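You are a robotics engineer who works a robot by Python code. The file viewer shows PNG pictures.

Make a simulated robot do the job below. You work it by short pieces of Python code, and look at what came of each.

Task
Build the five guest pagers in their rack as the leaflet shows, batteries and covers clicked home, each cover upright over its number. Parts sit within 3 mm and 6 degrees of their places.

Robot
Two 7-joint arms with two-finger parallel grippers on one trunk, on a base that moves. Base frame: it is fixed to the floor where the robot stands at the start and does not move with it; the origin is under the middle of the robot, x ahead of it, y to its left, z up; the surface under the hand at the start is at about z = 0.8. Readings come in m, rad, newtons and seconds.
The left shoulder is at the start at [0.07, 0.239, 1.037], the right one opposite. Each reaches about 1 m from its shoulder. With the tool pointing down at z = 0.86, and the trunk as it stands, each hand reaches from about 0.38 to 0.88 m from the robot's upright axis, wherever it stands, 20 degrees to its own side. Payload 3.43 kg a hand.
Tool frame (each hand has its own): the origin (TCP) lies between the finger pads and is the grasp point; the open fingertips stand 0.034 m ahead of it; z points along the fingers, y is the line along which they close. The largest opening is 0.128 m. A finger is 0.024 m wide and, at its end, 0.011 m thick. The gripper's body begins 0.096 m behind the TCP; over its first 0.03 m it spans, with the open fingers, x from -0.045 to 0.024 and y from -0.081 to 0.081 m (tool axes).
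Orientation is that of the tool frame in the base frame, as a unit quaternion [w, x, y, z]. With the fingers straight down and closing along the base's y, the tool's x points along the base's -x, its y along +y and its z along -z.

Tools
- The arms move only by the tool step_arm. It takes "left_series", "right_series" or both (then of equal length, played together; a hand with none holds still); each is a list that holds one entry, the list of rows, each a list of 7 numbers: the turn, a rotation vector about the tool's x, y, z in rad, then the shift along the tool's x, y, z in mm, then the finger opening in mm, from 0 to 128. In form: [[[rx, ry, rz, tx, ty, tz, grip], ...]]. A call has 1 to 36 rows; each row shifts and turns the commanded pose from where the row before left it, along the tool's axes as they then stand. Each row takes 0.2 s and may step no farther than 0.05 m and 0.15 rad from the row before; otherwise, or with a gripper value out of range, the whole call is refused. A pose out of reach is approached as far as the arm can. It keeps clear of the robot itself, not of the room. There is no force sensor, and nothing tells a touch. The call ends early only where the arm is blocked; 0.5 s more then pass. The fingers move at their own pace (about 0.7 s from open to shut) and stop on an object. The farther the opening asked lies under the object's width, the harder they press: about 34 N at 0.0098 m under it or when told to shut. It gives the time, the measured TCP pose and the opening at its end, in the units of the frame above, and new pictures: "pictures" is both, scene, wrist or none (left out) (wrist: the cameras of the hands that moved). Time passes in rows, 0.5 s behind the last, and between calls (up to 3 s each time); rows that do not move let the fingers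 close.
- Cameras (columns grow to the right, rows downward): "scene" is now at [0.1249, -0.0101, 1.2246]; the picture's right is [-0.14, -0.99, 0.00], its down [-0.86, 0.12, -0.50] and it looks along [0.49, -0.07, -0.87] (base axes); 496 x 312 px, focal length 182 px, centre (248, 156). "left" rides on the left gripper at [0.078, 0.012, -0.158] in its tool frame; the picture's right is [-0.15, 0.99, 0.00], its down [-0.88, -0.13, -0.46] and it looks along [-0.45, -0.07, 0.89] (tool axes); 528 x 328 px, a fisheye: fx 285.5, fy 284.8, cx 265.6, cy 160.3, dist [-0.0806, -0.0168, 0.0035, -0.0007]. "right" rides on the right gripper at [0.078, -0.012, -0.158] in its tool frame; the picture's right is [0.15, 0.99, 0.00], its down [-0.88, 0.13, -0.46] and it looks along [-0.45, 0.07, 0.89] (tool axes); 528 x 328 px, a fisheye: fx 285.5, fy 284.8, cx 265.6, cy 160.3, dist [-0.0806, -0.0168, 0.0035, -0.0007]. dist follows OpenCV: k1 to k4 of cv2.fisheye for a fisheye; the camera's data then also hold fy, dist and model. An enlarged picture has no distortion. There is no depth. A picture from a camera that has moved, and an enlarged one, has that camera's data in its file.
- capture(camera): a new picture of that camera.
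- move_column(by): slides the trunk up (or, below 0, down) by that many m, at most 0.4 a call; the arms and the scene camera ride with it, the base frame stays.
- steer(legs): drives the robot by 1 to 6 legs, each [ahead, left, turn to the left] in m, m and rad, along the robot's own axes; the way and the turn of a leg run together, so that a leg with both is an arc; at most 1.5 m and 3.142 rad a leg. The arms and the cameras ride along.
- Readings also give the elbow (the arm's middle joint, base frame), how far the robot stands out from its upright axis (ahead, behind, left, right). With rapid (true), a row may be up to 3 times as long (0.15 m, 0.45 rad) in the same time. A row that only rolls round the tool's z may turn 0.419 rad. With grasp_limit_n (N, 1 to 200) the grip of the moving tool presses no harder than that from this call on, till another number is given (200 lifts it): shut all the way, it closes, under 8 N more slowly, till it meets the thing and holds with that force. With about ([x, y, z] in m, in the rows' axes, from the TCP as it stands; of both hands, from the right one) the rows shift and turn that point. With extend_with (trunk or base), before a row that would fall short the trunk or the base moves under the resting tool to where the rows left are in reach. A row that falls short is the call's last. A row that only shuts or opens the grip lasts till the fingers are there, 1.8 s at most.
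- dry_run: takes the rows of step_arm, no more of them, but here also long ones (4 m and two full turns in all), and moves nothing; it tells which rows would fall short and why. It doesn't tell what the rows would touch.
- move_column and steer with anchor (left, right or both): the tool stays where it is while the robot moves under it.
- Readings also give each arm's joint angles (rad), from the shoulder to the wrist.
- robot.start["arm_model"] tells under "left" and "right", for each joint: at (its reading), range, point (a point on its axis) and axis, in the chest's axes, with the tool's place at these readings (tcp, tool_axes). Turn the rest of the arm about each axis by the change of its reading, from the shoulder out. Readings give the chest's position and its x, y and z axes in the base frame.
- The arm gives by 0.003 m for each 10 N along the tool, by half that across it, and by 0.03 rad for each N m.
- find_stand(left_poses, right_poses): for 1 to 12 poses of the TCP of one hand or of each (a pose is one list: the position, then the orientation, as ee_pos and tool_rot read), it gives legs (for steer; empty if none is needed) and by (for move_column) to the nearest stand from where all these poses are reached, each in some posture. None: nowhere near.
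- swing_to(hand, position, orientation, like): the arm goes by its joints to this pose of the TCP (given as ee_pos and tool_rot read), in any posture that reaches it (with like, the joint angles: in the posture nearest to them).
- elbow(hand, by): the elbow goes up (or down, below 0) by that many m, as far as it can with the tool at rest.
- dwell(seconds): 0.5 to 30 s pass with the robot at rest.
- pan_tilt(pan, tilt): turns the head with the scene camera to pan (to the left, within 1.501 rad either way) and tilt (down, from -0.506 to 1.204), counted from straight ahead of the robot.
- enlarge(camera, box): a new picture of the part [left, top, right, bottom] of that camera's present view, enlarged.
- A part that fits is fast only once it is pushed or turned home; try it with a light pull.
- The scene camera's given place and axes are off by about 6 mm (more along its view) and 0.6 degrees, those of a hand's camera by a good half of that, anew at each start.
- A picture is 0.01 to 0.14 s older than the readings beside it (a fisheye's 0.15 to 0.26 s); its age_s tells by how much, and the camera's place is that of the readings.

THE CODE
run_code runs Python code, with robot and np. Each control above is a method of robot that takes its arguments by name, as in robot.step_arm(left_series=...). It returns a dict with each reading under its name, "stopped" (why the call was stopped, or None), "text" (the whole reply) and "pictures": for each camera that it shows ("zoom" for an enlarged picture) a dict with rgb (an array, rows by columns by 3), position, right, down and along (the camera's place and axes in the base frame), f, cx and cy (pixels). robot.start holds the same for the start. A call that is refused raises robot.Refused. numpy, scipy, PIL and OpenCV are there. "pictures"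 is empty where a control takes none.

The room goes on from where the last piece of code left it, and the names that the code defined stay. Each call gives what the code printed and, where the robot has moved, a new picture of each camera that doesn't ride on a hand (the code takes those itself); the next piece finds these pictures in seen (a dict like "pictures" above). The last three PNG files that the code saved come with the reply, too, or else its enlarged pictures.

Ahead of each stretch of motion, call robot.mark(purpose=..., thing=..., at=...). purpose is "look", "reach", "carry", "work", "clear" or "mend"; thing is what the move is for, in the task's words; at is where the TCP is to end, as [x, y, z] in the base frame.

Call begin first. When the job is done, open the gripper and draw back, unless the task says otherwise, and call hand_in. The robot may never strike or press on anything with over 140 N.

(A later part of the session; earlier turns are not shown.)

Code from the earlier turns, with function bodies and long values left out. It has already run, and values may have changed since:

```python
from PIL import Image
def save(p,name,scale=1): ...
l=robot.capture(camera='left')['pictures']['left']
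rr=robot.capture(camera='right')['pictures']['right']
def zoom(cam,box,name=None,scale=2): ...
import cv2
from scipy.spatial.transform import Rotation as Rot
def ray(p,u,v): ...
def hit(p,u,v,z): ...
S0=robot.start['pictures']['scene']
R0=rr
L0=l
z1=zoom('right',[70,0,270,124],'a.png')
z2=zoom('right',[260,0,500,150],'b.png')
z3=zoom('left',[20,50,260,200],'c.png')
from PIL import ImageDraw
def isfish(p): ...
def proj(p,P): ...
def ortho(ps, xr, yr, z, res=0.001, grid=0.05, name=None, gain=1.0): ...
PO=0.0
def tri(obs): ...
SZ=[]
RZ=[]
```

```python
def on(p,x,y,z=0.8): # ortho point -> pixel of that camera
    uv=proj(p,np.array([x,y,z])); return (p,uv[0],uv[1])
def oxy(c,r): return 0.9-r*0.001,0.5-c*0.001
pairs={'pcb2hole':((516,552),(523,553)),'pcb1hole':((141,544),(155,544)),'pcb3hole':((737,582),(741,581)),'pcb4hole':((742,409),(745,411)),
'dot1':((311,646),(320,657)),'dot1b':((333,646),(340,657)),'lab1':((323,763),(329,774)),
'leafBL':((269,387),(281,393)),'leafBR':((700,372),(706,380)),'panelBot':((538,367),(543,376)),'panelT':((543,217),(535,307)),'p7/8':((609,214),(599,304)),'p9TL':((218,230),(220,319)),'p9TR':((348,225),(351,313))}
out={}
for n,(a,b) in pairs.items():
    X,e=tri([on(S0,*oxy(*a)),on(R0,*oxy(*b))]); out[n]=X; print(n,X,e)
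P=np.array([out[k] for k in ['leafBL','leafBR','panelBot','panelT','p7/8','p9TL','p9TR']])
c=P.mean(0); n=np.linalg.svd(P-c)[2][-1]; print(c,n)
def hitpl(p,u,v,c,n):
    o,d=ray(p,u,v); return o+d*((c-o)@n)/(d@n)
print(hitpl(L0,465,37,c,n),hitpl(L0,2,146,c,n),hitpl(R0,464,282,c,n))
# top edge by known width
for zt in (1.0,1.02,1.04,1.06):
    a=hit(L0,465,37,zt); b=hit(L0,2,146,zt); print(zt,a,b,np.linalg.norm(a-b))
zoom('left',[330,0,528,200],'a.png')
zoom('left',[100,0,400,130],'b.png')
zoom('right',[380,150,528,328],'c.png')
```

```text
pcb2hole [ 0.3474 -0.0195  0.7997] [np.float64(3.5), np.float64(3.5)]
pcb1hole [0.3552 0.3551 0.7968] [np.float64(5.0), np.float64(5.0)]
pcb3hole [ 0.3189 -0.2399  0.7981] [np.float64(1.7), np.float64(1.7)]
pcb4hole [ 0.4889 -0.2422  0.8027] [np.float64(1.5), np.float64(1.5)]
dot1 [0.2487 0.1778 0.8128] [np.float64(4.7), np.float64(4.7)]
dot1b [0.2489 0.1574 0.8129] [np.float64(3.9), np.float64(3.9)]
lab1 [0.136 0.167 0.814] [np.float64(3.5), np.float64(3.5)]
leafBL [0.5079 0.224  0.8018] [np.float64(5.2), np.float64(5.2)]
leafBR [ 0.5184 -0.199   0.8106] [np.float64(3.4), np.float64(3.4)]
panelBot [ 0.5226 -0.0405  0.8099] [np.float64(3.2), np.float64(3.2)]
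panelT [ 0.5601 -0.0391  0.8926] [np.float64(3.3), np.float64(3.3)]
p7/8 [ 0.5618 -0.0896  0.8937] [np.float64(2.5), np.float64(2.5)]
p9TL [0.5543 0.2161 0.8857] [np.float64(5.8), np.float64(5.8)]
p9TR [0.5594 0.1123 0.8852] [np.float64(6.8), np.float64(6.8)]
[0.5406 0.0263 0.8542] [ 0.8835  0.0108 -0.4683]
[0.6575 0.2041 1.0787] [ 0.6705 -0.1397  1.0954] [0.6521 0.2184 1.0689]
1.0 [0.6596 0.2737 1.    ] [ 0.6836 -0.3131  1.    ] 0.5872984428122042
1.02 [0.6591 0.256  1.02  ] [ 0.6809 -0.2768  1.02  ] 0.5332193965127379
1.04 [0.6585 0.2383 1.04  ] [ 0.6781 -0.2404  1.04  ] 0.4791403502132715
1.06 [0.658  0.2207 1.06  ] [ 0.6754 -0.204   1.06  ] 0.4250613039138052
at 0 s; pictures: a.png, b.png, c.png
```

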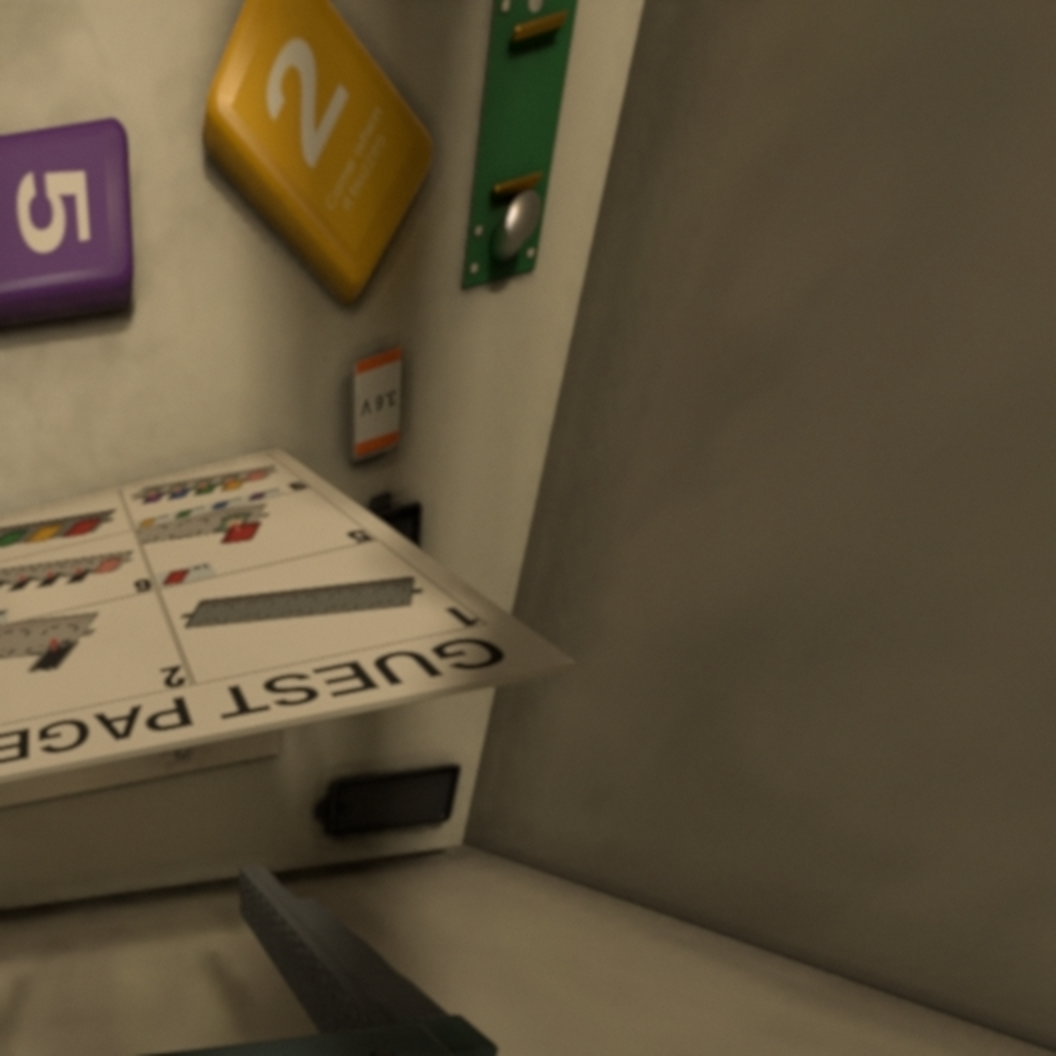

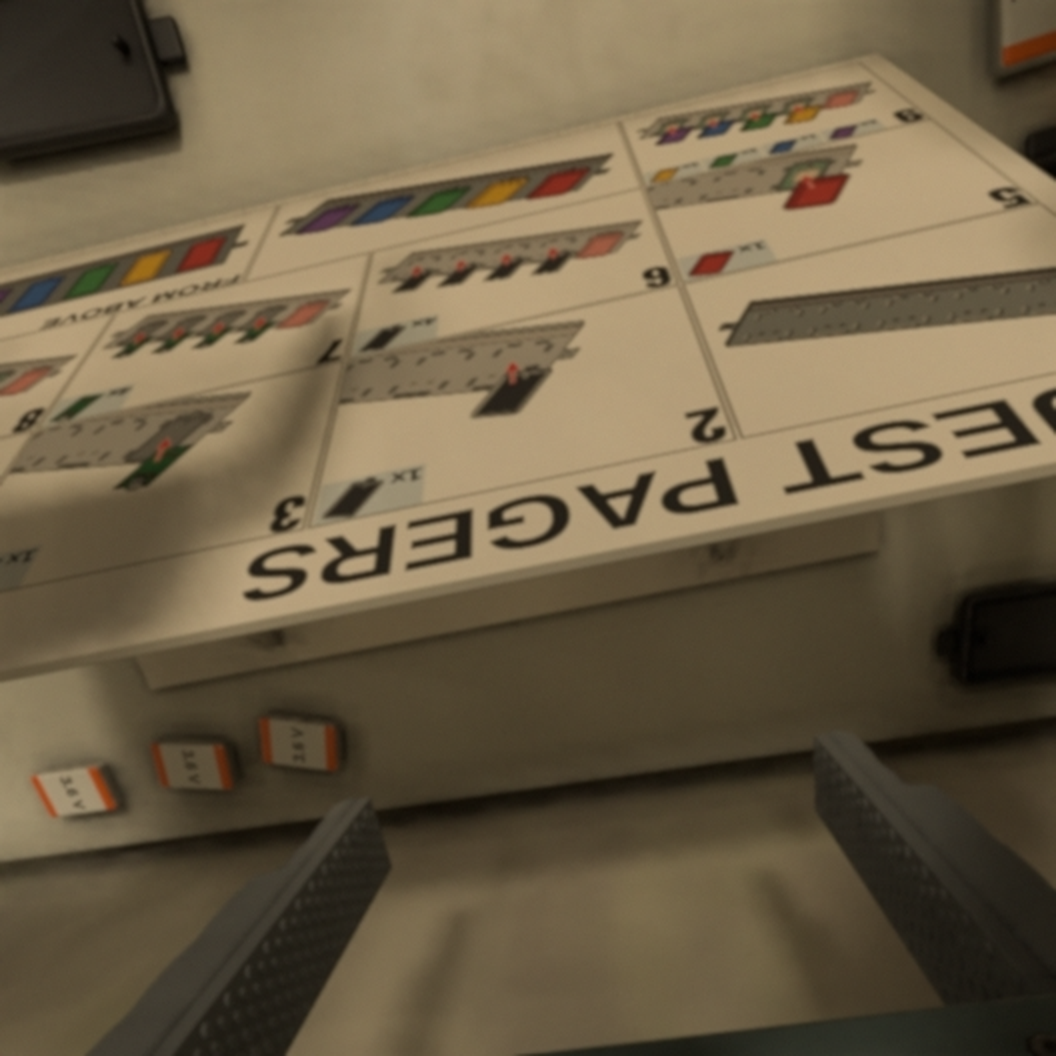

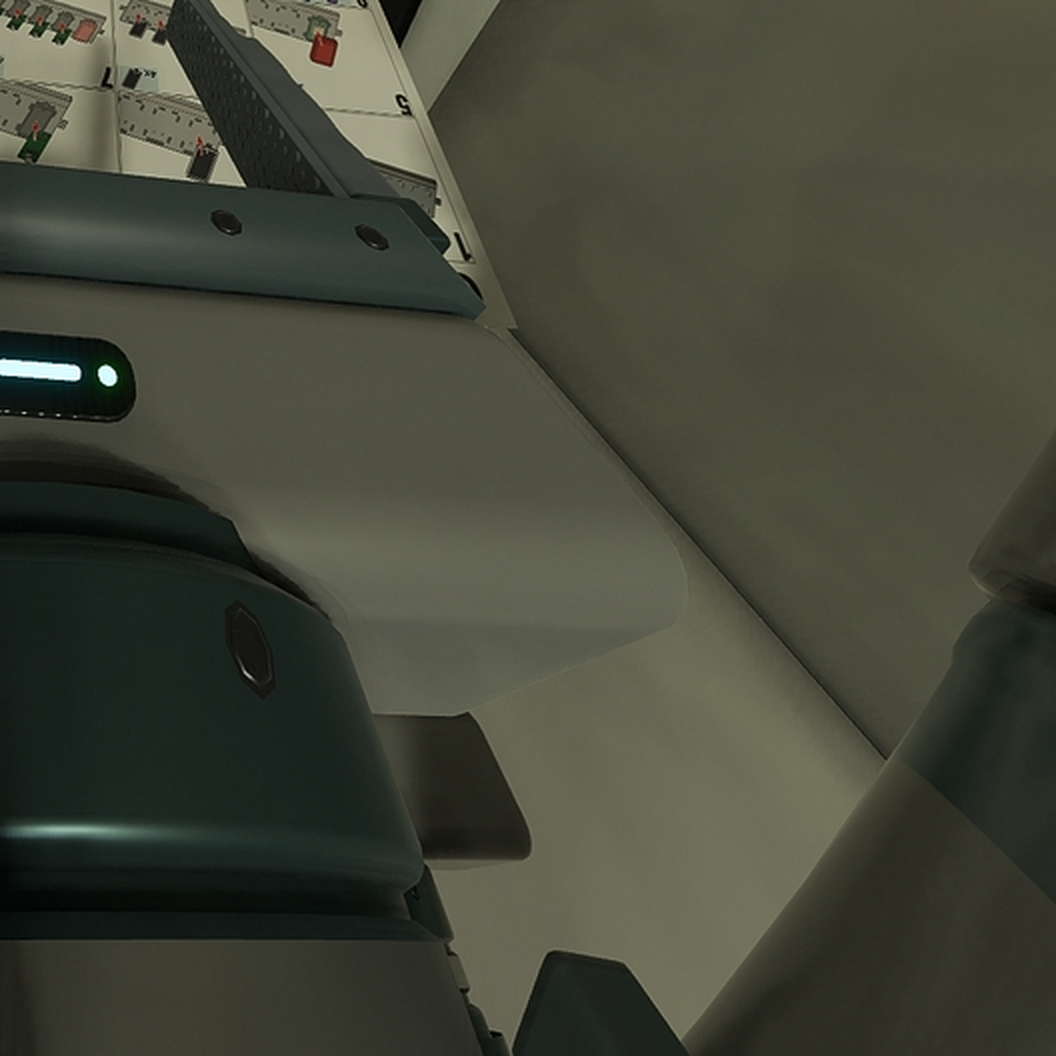

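```python
za=zoom('left',[330,0,528,200])
for u,v in [(470,847),(700,915),(900,985),(1050,1035)]:
    print('wall/floor L',hit(za,u/2,v/2,0))
zc=zoom('right',[380,150,528,328])
for u,v in [(515,330),(700,540),(885,757)]:
    print('wall/floor R',hit(zc,u/2,v/2,0))
for u,v in [(62,0),(80,30),(103,65)]:
    print('S',hit(S0,u,v,0))
def Rq(q): return Rot.from_quat([q[1],q[2],q[3],q[0]])
def qR(R):
    x,y,z,w=R.as_quat(); return [float(w),float(x),float(y),float(z)]
DOWN=Rot.from_matrix(np.array([[-1,0,0],[0,1,0],[0,0,-1.]]))
def Rd(yaw=0,tx=0,ty=0):
    # yaw about base z (deg); then tilt about tool x, y (deg)
    return Rot.from_euler('z',yaw,degrees=True)*DOWN*Rot.from_euler('x',tx,degrees=True)*Rot.from_euler('y',ty,degrees=True)
def pose(p,R): return [float(a) for a in p]+qR(R)
r=robot.find_stand(left_poses=[pose([0.2,0.17,0.83],Rd()),pose([0.755,0.32,0.83],Rd(90))],right_poses=[pose([0.2,-0.2,0.83],Rd()),pose([0.76,-0.19,0.83],Rd(-90))]); print(r['text'])
r=robot.find_stand(left_poses=[pose([0.2,0.17,0.83],Rd()),pose([0.6,0.32,0.83],Rd())],right_poses=[pose([0.2,-0.2,0.83],Rd()),pose([0.2,0.0,0.83],Rd()),pose([0.68,-0.33,0.83],Rd(-20))]); print(r['text'])
r=robot.find_stand(left_poses=[pose([0.2,0.17,0.83],Rd())],right_poses=[pose([0.2,-0.2,0.83],Rd()),pose([0.2,0.0,0.83],Rd())]); print(r['text'])
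```

```text
wall/floor L [1.112  1.0253 0.    ]
wall/floor L [1.427  1.7528 0.    ]
wall/floor L [1.788  2.5084 0.    ]
wall/floor L [2.0893 3.1559 0.    ]
wall/floor R [2.1559 2.2441 0.    ]
wall/floor R [3.9869 4.697  0.    ]
wall/floor R [ 9.7214 12.2859  0.    ]
S [3.9246 2.3037 0.    ]
S [2.9679 1.7608 0.    ]
S [2.1682 1.2872 0.    ]
legs: [[0.15, 0.0, 0.0]]
by: 0.4
legs: [[0.15, 0.0, 0.0]]
by: 0.4
legs: []
by: 0.4
at 0 s; pictures: scene, 063_zoom.png, 064_zoom.png
```

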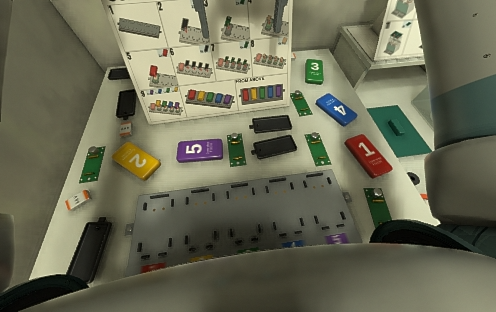

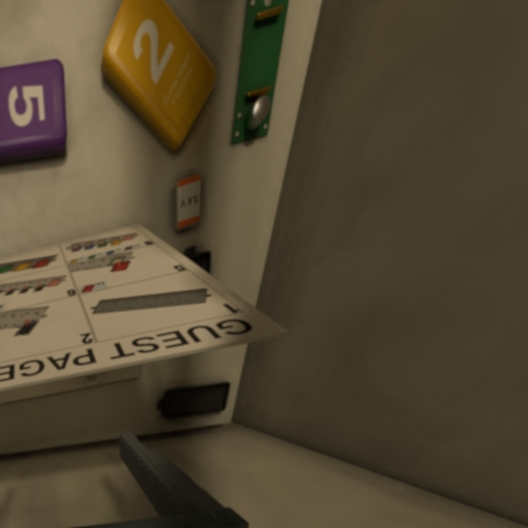

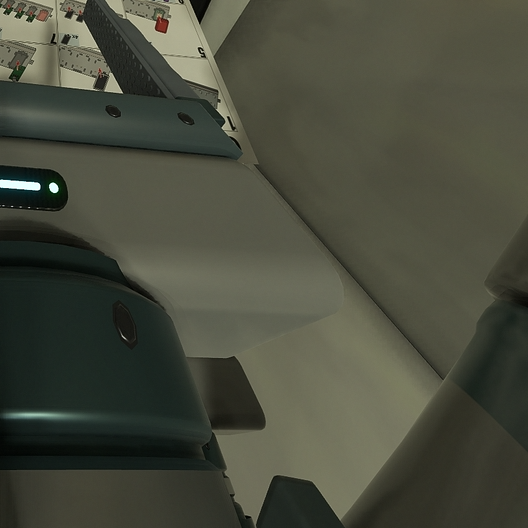

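```python
zs=zoom('scene',[30,0,150,100],'a.png')
zl=zoom('left',[420,70,528,200],'b.png')
zr=zoom('right',[440,230,528,328],'c.png')
```

```text
at 0 s; pictures: a.png, b.png, c.png
```

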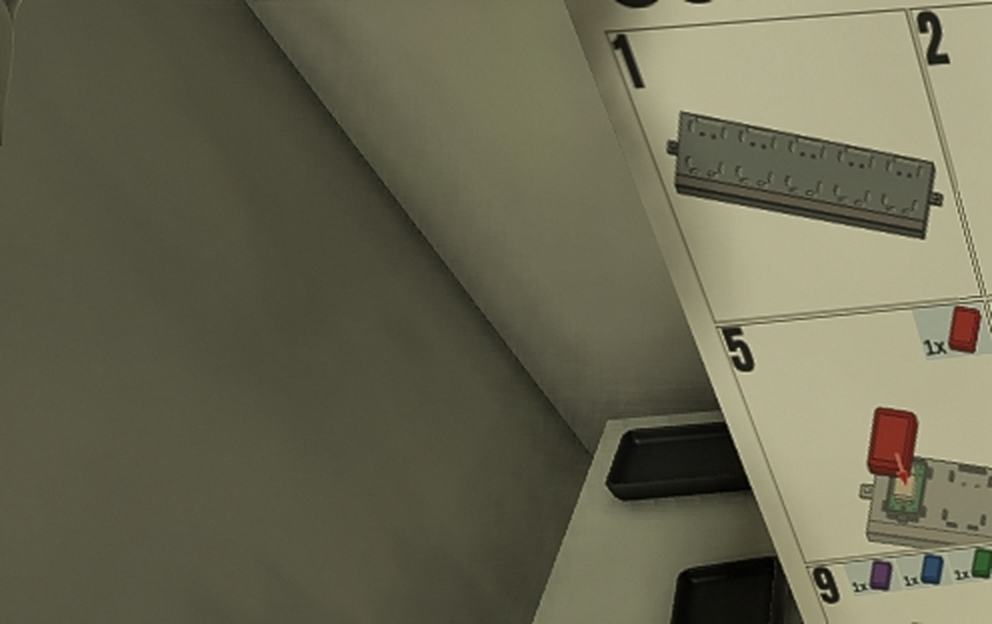

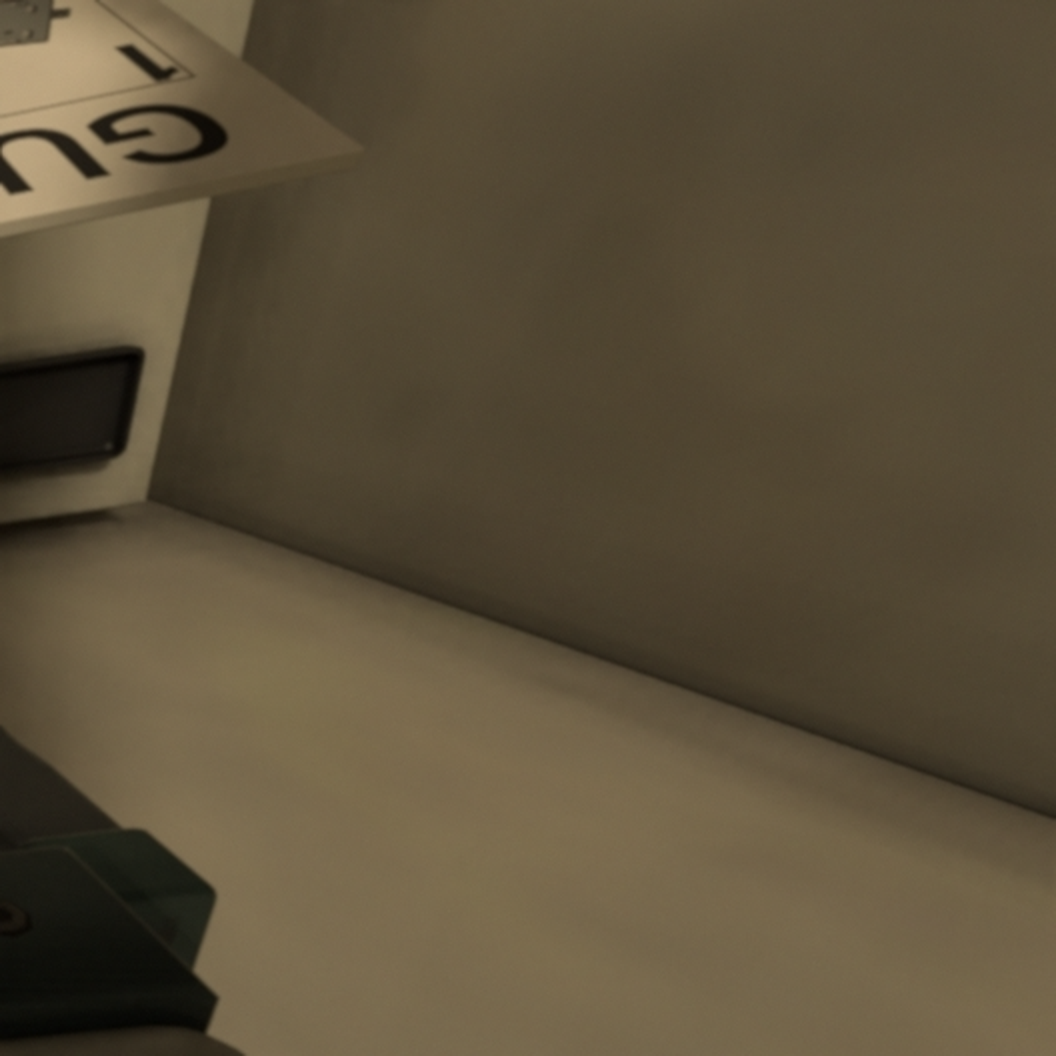

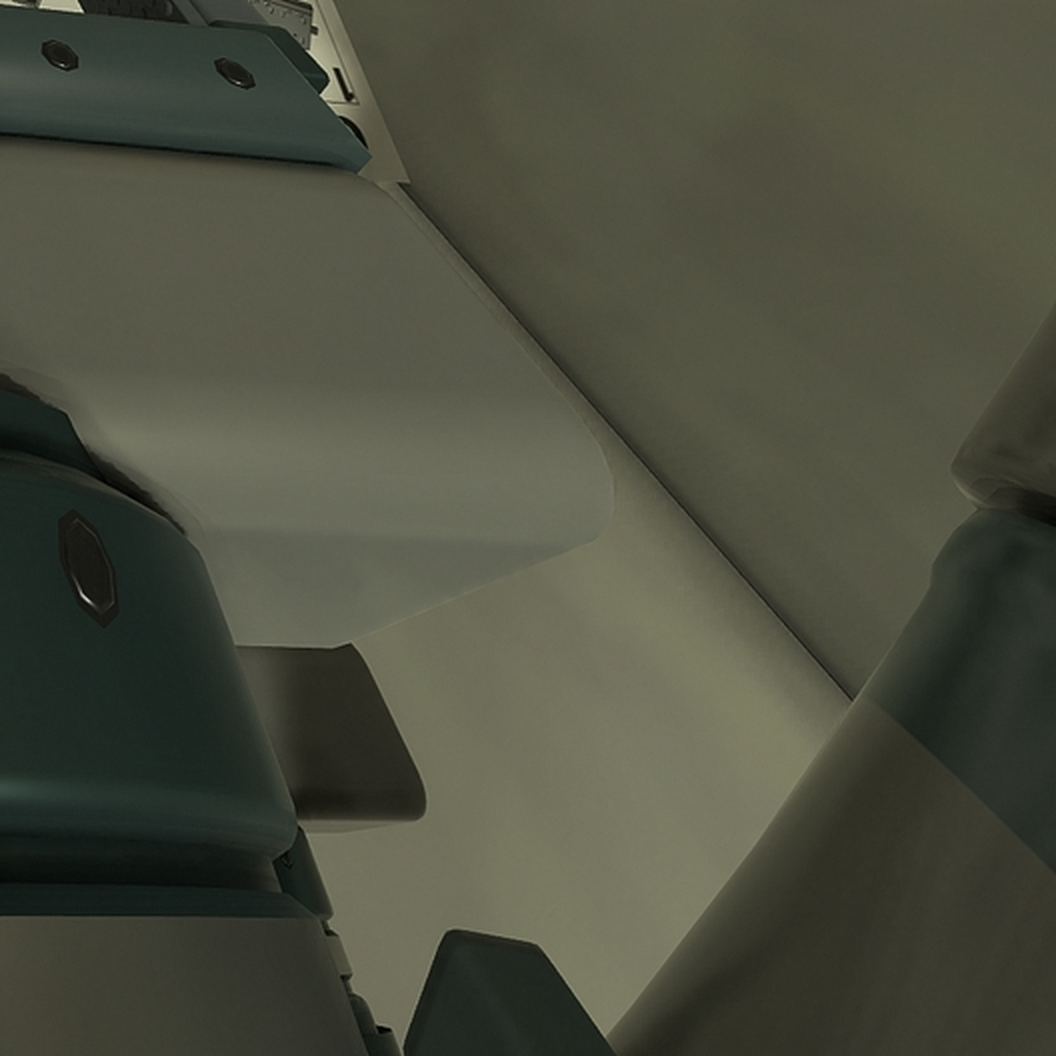

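```python
pl=[]
for p,a,b in [(zs,(247,0),(592,455)),(zl,(150,498),(1055,820)),(zr,(400,185),(855,700))]:
    o,d1=ray(p,a[0]/2,a[1]/2); o,d2=ray(p,b[0]/2,b[1]/2); n=np.cross(d1,d2); n/=np.linalg.norm(n); pl.append((n,n@o)); print(n)
N=np.array([a for a,b in pl]); bb=np.array([b for a,b in pl])
print(np.linalg.svd(N))
for z in (0.6,0.8,1.0,1.2):
    print(z,np.linalg.lstsq(N[:,:2],bb-N[:,2]*z,rcond=None)[:2], [np.linalg.solve(N[[i,j],:2],(bb-N[:,2]*z)[[i,j]]) for i,j in ((0,1),(1,2))])
```

```text
[-0.5457  0.838   0.0015]
[ 0.8993 -0.4372 -0.0044]
[ 0.8001 -0.5999  0.002 ]
SVDResult(U=array([[-0.5656, -0.7709,  0.293 ],
       [ 0.5749, -0.6233, -0.5301],
       [ 0.5913, -0.1314,  0.7957]]), S=array([1.6891, 0.3832, 0.0044]), Vh=array([[ 0.7689, -0.6394, -0.0013],
       [-0.6394, -0.7689,  0.0034],
       [ 0.0032,  0.0018,  1.    ]]))
0.6 (array([0.8304, 0.4501]), array([0.])) [array([0.8297, 0.45  ]), array([0.8264, 0.4432])]
0.8 (array([0.831 , 0.4504]), array([0.])) [array([0.8309, 0.4504]), array([0.8301, 0.4488])]
1.0 (array([0.8317, 0.4508]), array([0.])) [array([0.832 , 0.4508]), array([0.8338, 0.4545])]
1.2 (array([0.8323, 0.4511]), array([0.])) [array([0.8332, 0.4512]), array([0.8375, 0.4601])]
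at 0 s; pictures: none, as the robot has not moved
```

```python
A=zoom('scene',[215,112,305,170],'a.png')
B=zoom('right',[170,0,330,70],'b.png')
C=zoom('scene',[100,85,180,145],'c.png')
```

```text
at 0 s; pictures: a.png, b.png, c.png
```

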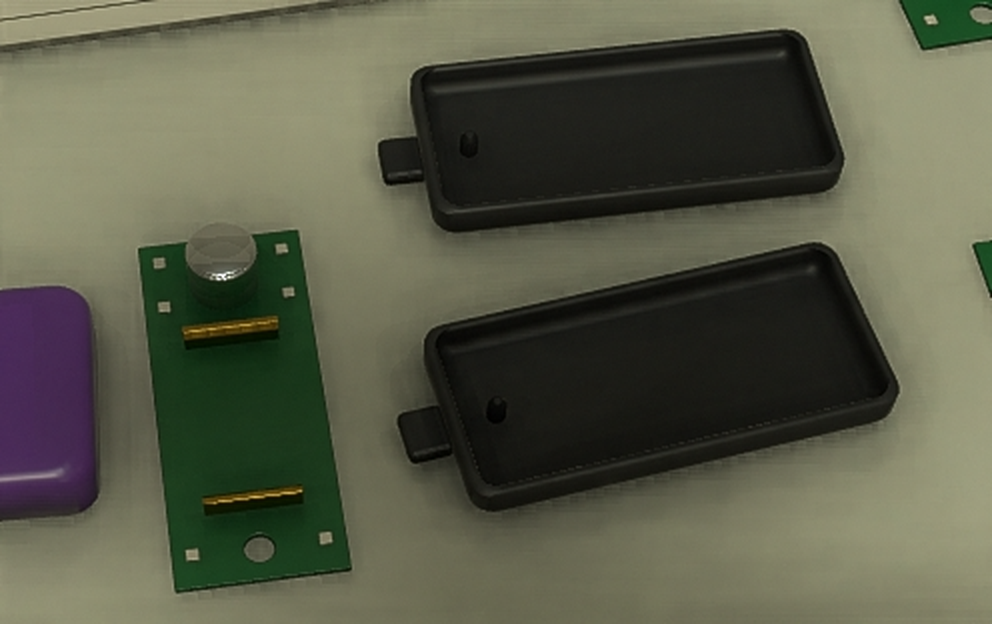

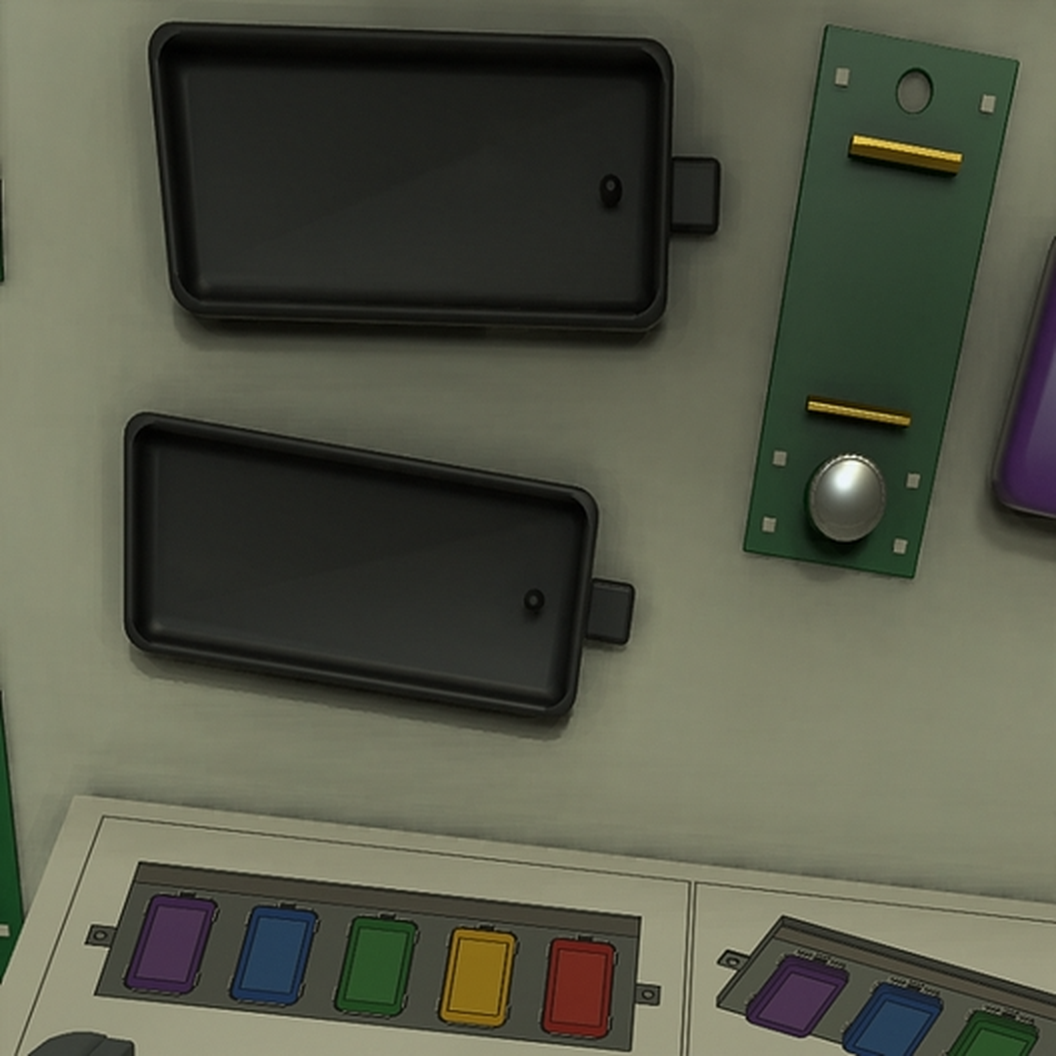

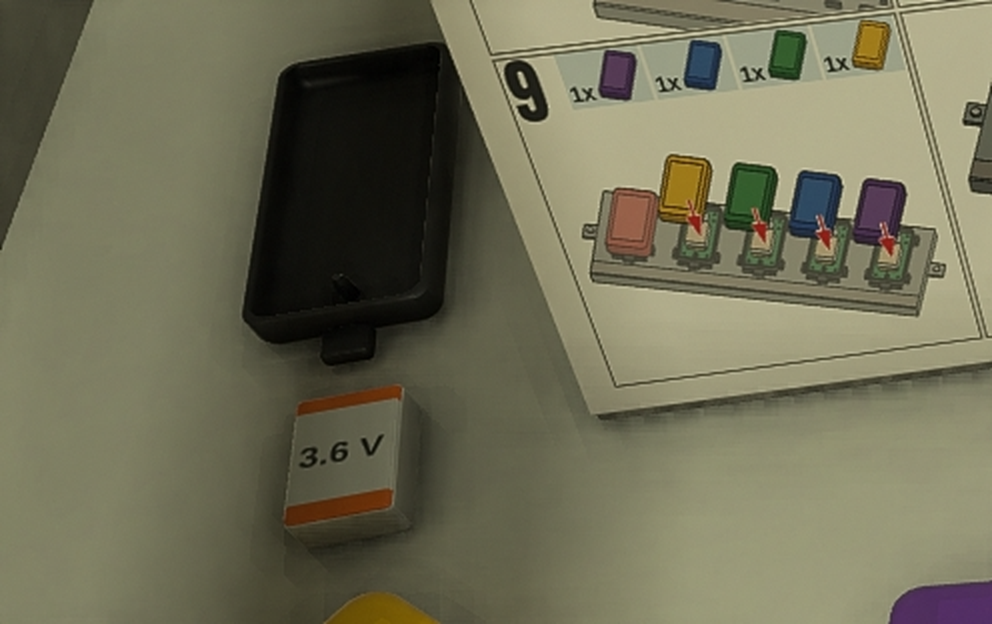

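```python
def t2(a,b): 
    X,e=tri([(A,a[0]/2,a[1]/2),(B,b[0]/2,b[1]/2)]); return X
pts={'hole':((259,548),(914,90)),'c_nl':((176,591),(1018,60)),'c_nr':((351,569),(826,26)),'c_fl':((138,247),(915,577)),'c_fr':((299,230),(744,550)),
'padnl':((192,554),(988,103)),'padnr':((325,538),(842,77)),'padfl':((159,263),(900,546)),'padfr':((282,248),(769,524)),'padml':((164,307),(913,481)),'padmr':((289,292),(779,458)),
'motortop':((221,252),(847,500)),'clipN_l':((204,499),(962,159)),'clipN_r':((302,489),(853,142)),'clipF_l':((183,329),(910,420)),'clipF_r':((278,319),(807,404)),
'pintop':((497,400),(611,186)),'pintopA':((469,135),(534,600)),'tabc1':((400,415),(717,230)),'tabc2':((410,455),(718,160))}
Q={k:t2(*v) for k,v in pts.items()}
for k,v in Q.items(): print(k,v*1000, (v-Q['hole'])*1000)
def height(p,top,bot,z0=0.8):
    Pb=hit(p,bot[0]/2,bot[1]/2,z0); o,d=ray(p,top[0]/2,top[1]/2)
    t=((Pb-o)[:2]@d[:2])/(d[:2]@d[:2]); return (o+t*d)[2]-z0
print('bat h',height(C,(285,522),(297,548)),height(C,(391,506),(411,528)))
print('shell h',height(C,(350,306),(356,330)),height(A,(690,449),(692,470)))
for q in [(285,524),(391,506),(404,385),(299,402)]: print(hit(C,q[0]/2,q[1]/2,0.814))
for q in [(150,150),(165,250),(672,120),(668,260),(300,24),(550,32),(300,320),(550,325),(160,150),(660,120)]: print(q,hit(B,q[0]/2,q[1]/2,0.812)*1000)
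```

```text
hole [348.242  -18.7908 799.4909] [0. 0. 0.]
c_nl [339.7207   2.3779 798.7323] [-8.5213 21.1686 -0.7587]
c_nr [340.0658 -40.0745 798.3655] [ -8.1761 -21.2838  -1.1254]
c_fl [441.1377   2.7143 801.8234] [92.8957 21.505   2.3324]
c_fr [441.372  -39.9795 801.3388] [ 93.13   -21.1887   1.8478]
padnl [348.2963  -2.4671 800.5067] [ 0.0543 16.3237  1.0158]
padnr [348.4707 -34.9259 800.1223] [  0.2287 -16.1351   0.6313]
padfl [435.0826  -2.3871 801.9335] [86.8406 16.4037  2.4426]
padfr [435.046  -34.9014 802.6894] [ 86.804  -16.1106   3.1984]
padml [421.1239  -2.3771 801.5429] [72.8819 16.4137  2.0519]
padmr [421.0976 -35.0559 802.0866] [ 72.8557 -16.2652   2.5956]
motortop [427.7368 -18.6507 813.765 ] [79.4949  0.1401 14.274 ]
clipN_l [359.8757  -6.7543 806.402 ] [11.6337 12.0365  6.9111]
clipN_r [360.1653 -30.7426 805.0375] [ 11.9233 -11.9518   5.5466]
clipF_l [409.4563  -6.7435 807.5348] [61.2143 12.0472  8.0439]
clipF_r [409.7428 -31.0165 806.8415] [ 61.5008 -12.2257   7.3506]
pintop [376.2597 -81.6187 809.5962] [ 28.0177 -62.8279  10.1052]
pintopA [459.2321 -88.5628 811.3568] [110.9901 -69.772   11.8659]
tabc1 [379.5357 -57.6081 802.5114] [ 31.2938 -38.8173   3.0204]
tabc2 [367.2474 -58.9038 803.0028] [ 19.0054 -40.1131   3.5119]
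bat h 0.009262699777870309 0.009964733747477084
shell h 0.007929728844187744 0.00934640432261058
[0.4734 0.3    0.814 ]
[0.4755 0.273  0.814 ]
[0.5185 0.2769 0.814 ]
[0.5163 0.3047 0.814 ]
(150, 150) [ 384.385  -182.1272  812.    ]
(165, 250) [ 401.7513 -178.8278  812.    ]
(672, 120) [363.0248 -72.8623 812.    ]
(668, 260) [387.4646 -69.8957 812.    ]
(300, 24) [ 358.5333 -151.493   812.    ]
(550, 32) [ 352.2542 -100.1627  812.    ]
(300, 320) [ 410.3726 -149.0587  812.    ]
(550, 325) [403.1731 -94.0039 812.    ]
(160, 150) [ 384.073  -180.0187  812.    ]
(660, 120) [363.3965 -75.3745 812.    ]
at 0 s; pictures: none, as the robot has not moved
```

```python
AM=robot.start['arm_model']
ST={k:v for k,v in robot.start.items() if k not in('pictures','arm_model')}
def fk(h,q,chest=None,full=False):
    m=AM[h]; R=np.eye(3); t=np.zeros(3); pts=[]; axs=[]
    for i in range(7):
        a=np.array(m['axis'][i]); p=np.array(m['point'][i])
        pts.append(R@p+t); axs.append(R@a)
        Ri=Rot.from_rotvec(a/np.linalg.norm(a)*(q[i]-m['at'][i])).as_matrix()
        t=R@(p-Ri@p)+t; R=R@Ri
    P=R@np.array(m['tcp'])+t; Rt=R@np.array(m['tool_axes']).T
    pts=np.array(pts); axs=np.array(axs)
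    if chest is not None:
        c,C=chest; P=C@P+c; Rt=C@Rt; pts=pts@C.T+c; axs=axs@C.T
    return (P,Rt,pts,axs) if full else (P,Rt)
def chest_of(s): return np.array(s['chest position']),np.array(s['chest axes']).T
for h in ('left','right'):
    P,Rt,pts,axs=fk(h,ST[h+'_joint angles'],chest_of(ST),True); print(P,ST[h+'_ee_pos']); print(Rt); print(pts)
r=robot.dry_run(left_series=[[[0,0,0,0,250,0,128],[0,0,-1.57,0,0,0,80],[0,0,0,0,0,200,80]]]); print(r)
r=robot.dry_run(right_series=[[[0,0,0,120,-100,0,128],[0,0,0,0,0,200,80]]]); print(r)
```

```text
[0.7259 0.0709 1.0622] [0.7303, 0.0707, 1.0586]
[[-1.     -0.0011  0.0026]
 [-0.0011  1.      0.0001]
 [-0.0026  0.0001 -1.    ]]
[[0.0694 0.1631 1.0364]
 [0.0694 0.2393 1.0364]
 [0.1911 0.2555 1.0745]
 [0.4769 0.2618 1.171 ]
 [0.5712 0.2172 1.2131]
 [0.7254 0.0709 1.2982]
 [0.7255 0.071  1.2432]]
[ 0.5136 -0.0553  1.0621] [0.5202, -0.0557, 1.0593]
[[-1.     -0.0009  0.0057]
 [-0.0008  1.      0.    ]
 [-0.0057  0.     -1.    ]]
[[ 0.0694 -0.1635  1.0364]
 [ 0.0694 -0.2396  1.0364]
 [ 0.1873 -0.2823  1.0646]
 [ 0.469  -0.354   1.1456]
 [ 0.5037 -0.2624  1.2009]
 [ 0.5123 -0.0553  1.2981]
 [ 0.5127 -0.0552  1.2431]]
{'stopped': None, 'text': 'every row is in reach', 'every row is in reach': '', 'pictures': {}}
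{'stopped': None, 'text': 'every row is in reach', 'every row is in reach': '', 'pictures': {}}
at 0 s; pictures: scene
```

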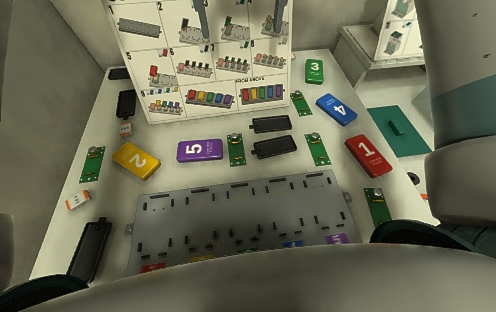

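```python
robot.mark(purpose='look',thing='leaflet, wall and grippers',at=ST['right_ee_pos'])
r=robot.pan_tilt(pan=0.0,tilt=0.55)
print(r['text'])
S1=r['pictures']['scene']
G1=zoom('scene',[180,0,330,150],'a.png')
G2=zoom('scene',[0,0,496,312],'b.png')
```

```text
t: 1.3
left_ee_pos: [0.7299, 0.0706, 1.0587]
left_tool_rot: [-0.001, 0.0, 1.0, 0.0]
left_grip_width: 0.128
left_joint angles: [1.876, 0.127, -1.363, 0.841, -1.501, 1.951, -2.382]
left_elbow: [0.4788, 0.2632, 1.172]
right_ee_pos: [0.5204, -0.0558, 1.0594]
right_tool_rot: [-0.001, 0.0, 1.0, 0.0]
right_grip_width: 0.128
right_joint angles: [1.803, 0.339, -1.147, 1.744, -1.241, 2.011, -1.616]
right_elbow: [0.4707, -0.3542, 1.1461]
trunk travel left (down, up): [-0.517, 0.423]
robot x, y, heading: [-0.0026, -0.0023, -0.006]
stands out: [0.789, 0.299, 0.344, 0.43]
chest position: [0.0045, -0.0004, 1.0361]
chest axes: [[1.0, 0.0, -0.0049], [0.0, 1.0, 0.0002], [0.0049, -0.0002, 1.0]]
head pan, tilt: [-0.002, 0.552]
at 1 s; pictures: scene, a.png, b.png
```

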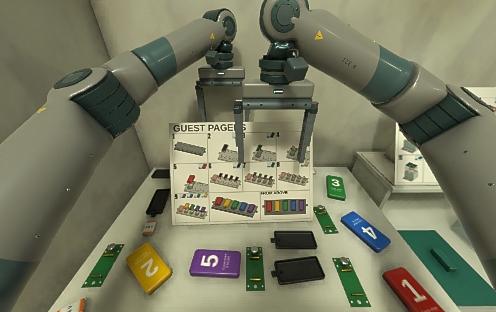

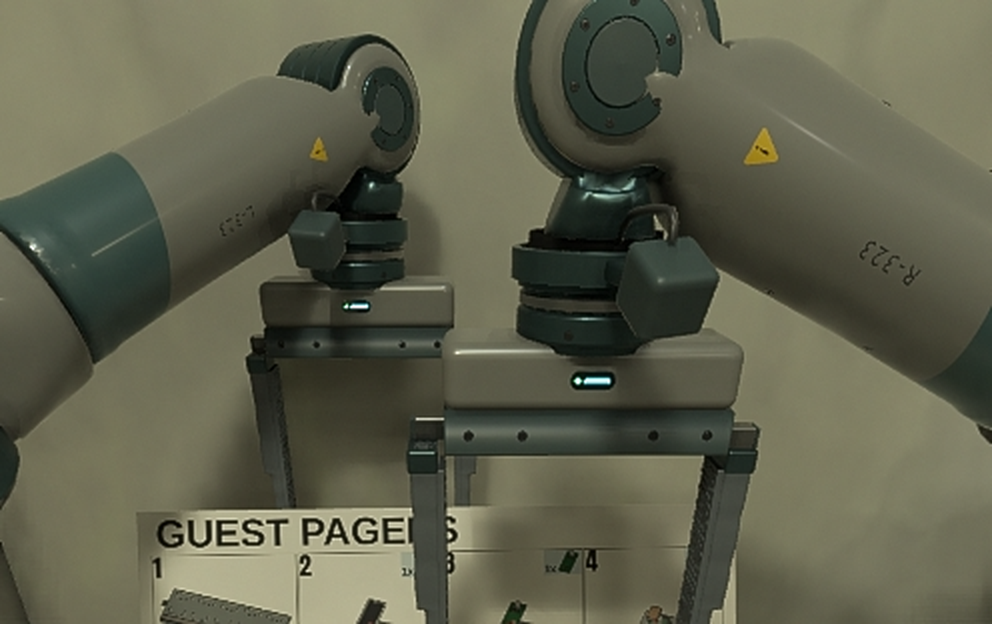

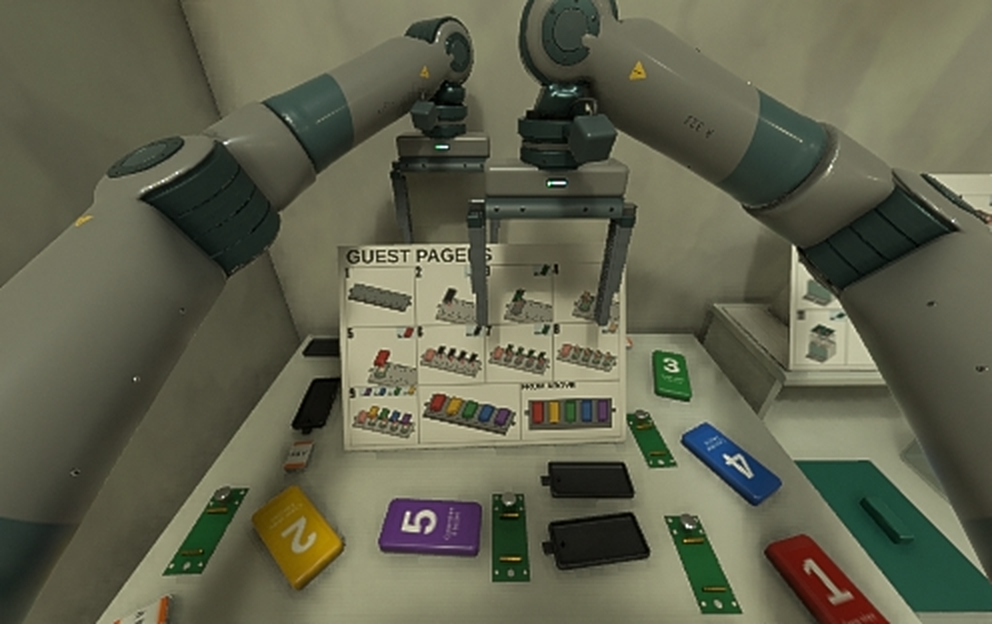

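```python
def hitx(p,u,v,x):
    o,d=ray(p,u,v); return o+d*(x-o[0])/d[0]
T=np.array(ST['right_ee_pos'])
for n,(u,v,x) in dict(hl=(443,345,.496),hr=(743,345,.496),hbl=(446,408,.496),hbr=(738,408,.496),carl=(410,450,.505),carr=(760,450,.505),raill=(446,455,.5),railr=(730,455,.5),fl=(512,265,.52),fr=(660,265,.52),wl=(515,90,.515),wr=(720,30,.515),wb=(600,175,.49),cam1=(616,300,.435),cam2=(719,285,.435),cam3=(690,338,.435),cam4=(680,238,.43),fa1=(790,40,.505),fa2=(720,262,.505),fa3=(992,168,.5),fa4=(925,385,.5)).items():
    print(n,(hitx(G1,u/2,v/2,x)-T)*1000)
for n,(u,v) in dict(TL=(137,513),).items(): print(tri([(G1,u/2,v/2),(L0,465,37)]))
F1=zoom('scene',[225,95,325,170],'a.png')
F2=zoom('right',[40,100,200,260],'b.png')
F3=zoom('left',[100,40,200,140],'c.png')
```

```text
hl [-24.2     65.0773 145.5305]
hr [-24.2    -63.8049 145.4751]
hbl [-24.2     64.1815 118.9324]
hbr [-24.2    -66.6879 118.863 ]
carl [-15.2     81.7384  97.1126]
carr [-15.2    -83.99    97.0128]
raill [-20.2     64.6036  96.2783]
railr [-20.2    -68.4459  96.197 ]
fl [ -0.2     35.0948 174.1702]
fr [ -0.2    -29.5073 174.1499]
wl [ -5.2     36.1078 235.4073]
wr [ -5.2    -40.2575 253.581 ]
wb [-30.2      4.2869 207.3843]
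cam1 [-85.2      3.6902 170.8648]
cam2 [-85.2    -30.8773 175.5237]
cam3 [-85.2    -23.6386 158.6101]
cam4 [-90.2    -14.2653 189.9069]
fa1 [-15.2    -63.8499 249.4233]
fa2 [-15.2    -50.9963 176.5835]
fa3 [ -20.2    -149.6821  209.688 ]
fa4 [ -20.2    -149.7237  127.899 ]
(array([0.6576, 0.228 , 1.0605]), [np.float64(5.9), np.float64(5.9)])
at 1 s; pictures: a.png, b.png, c.png
```

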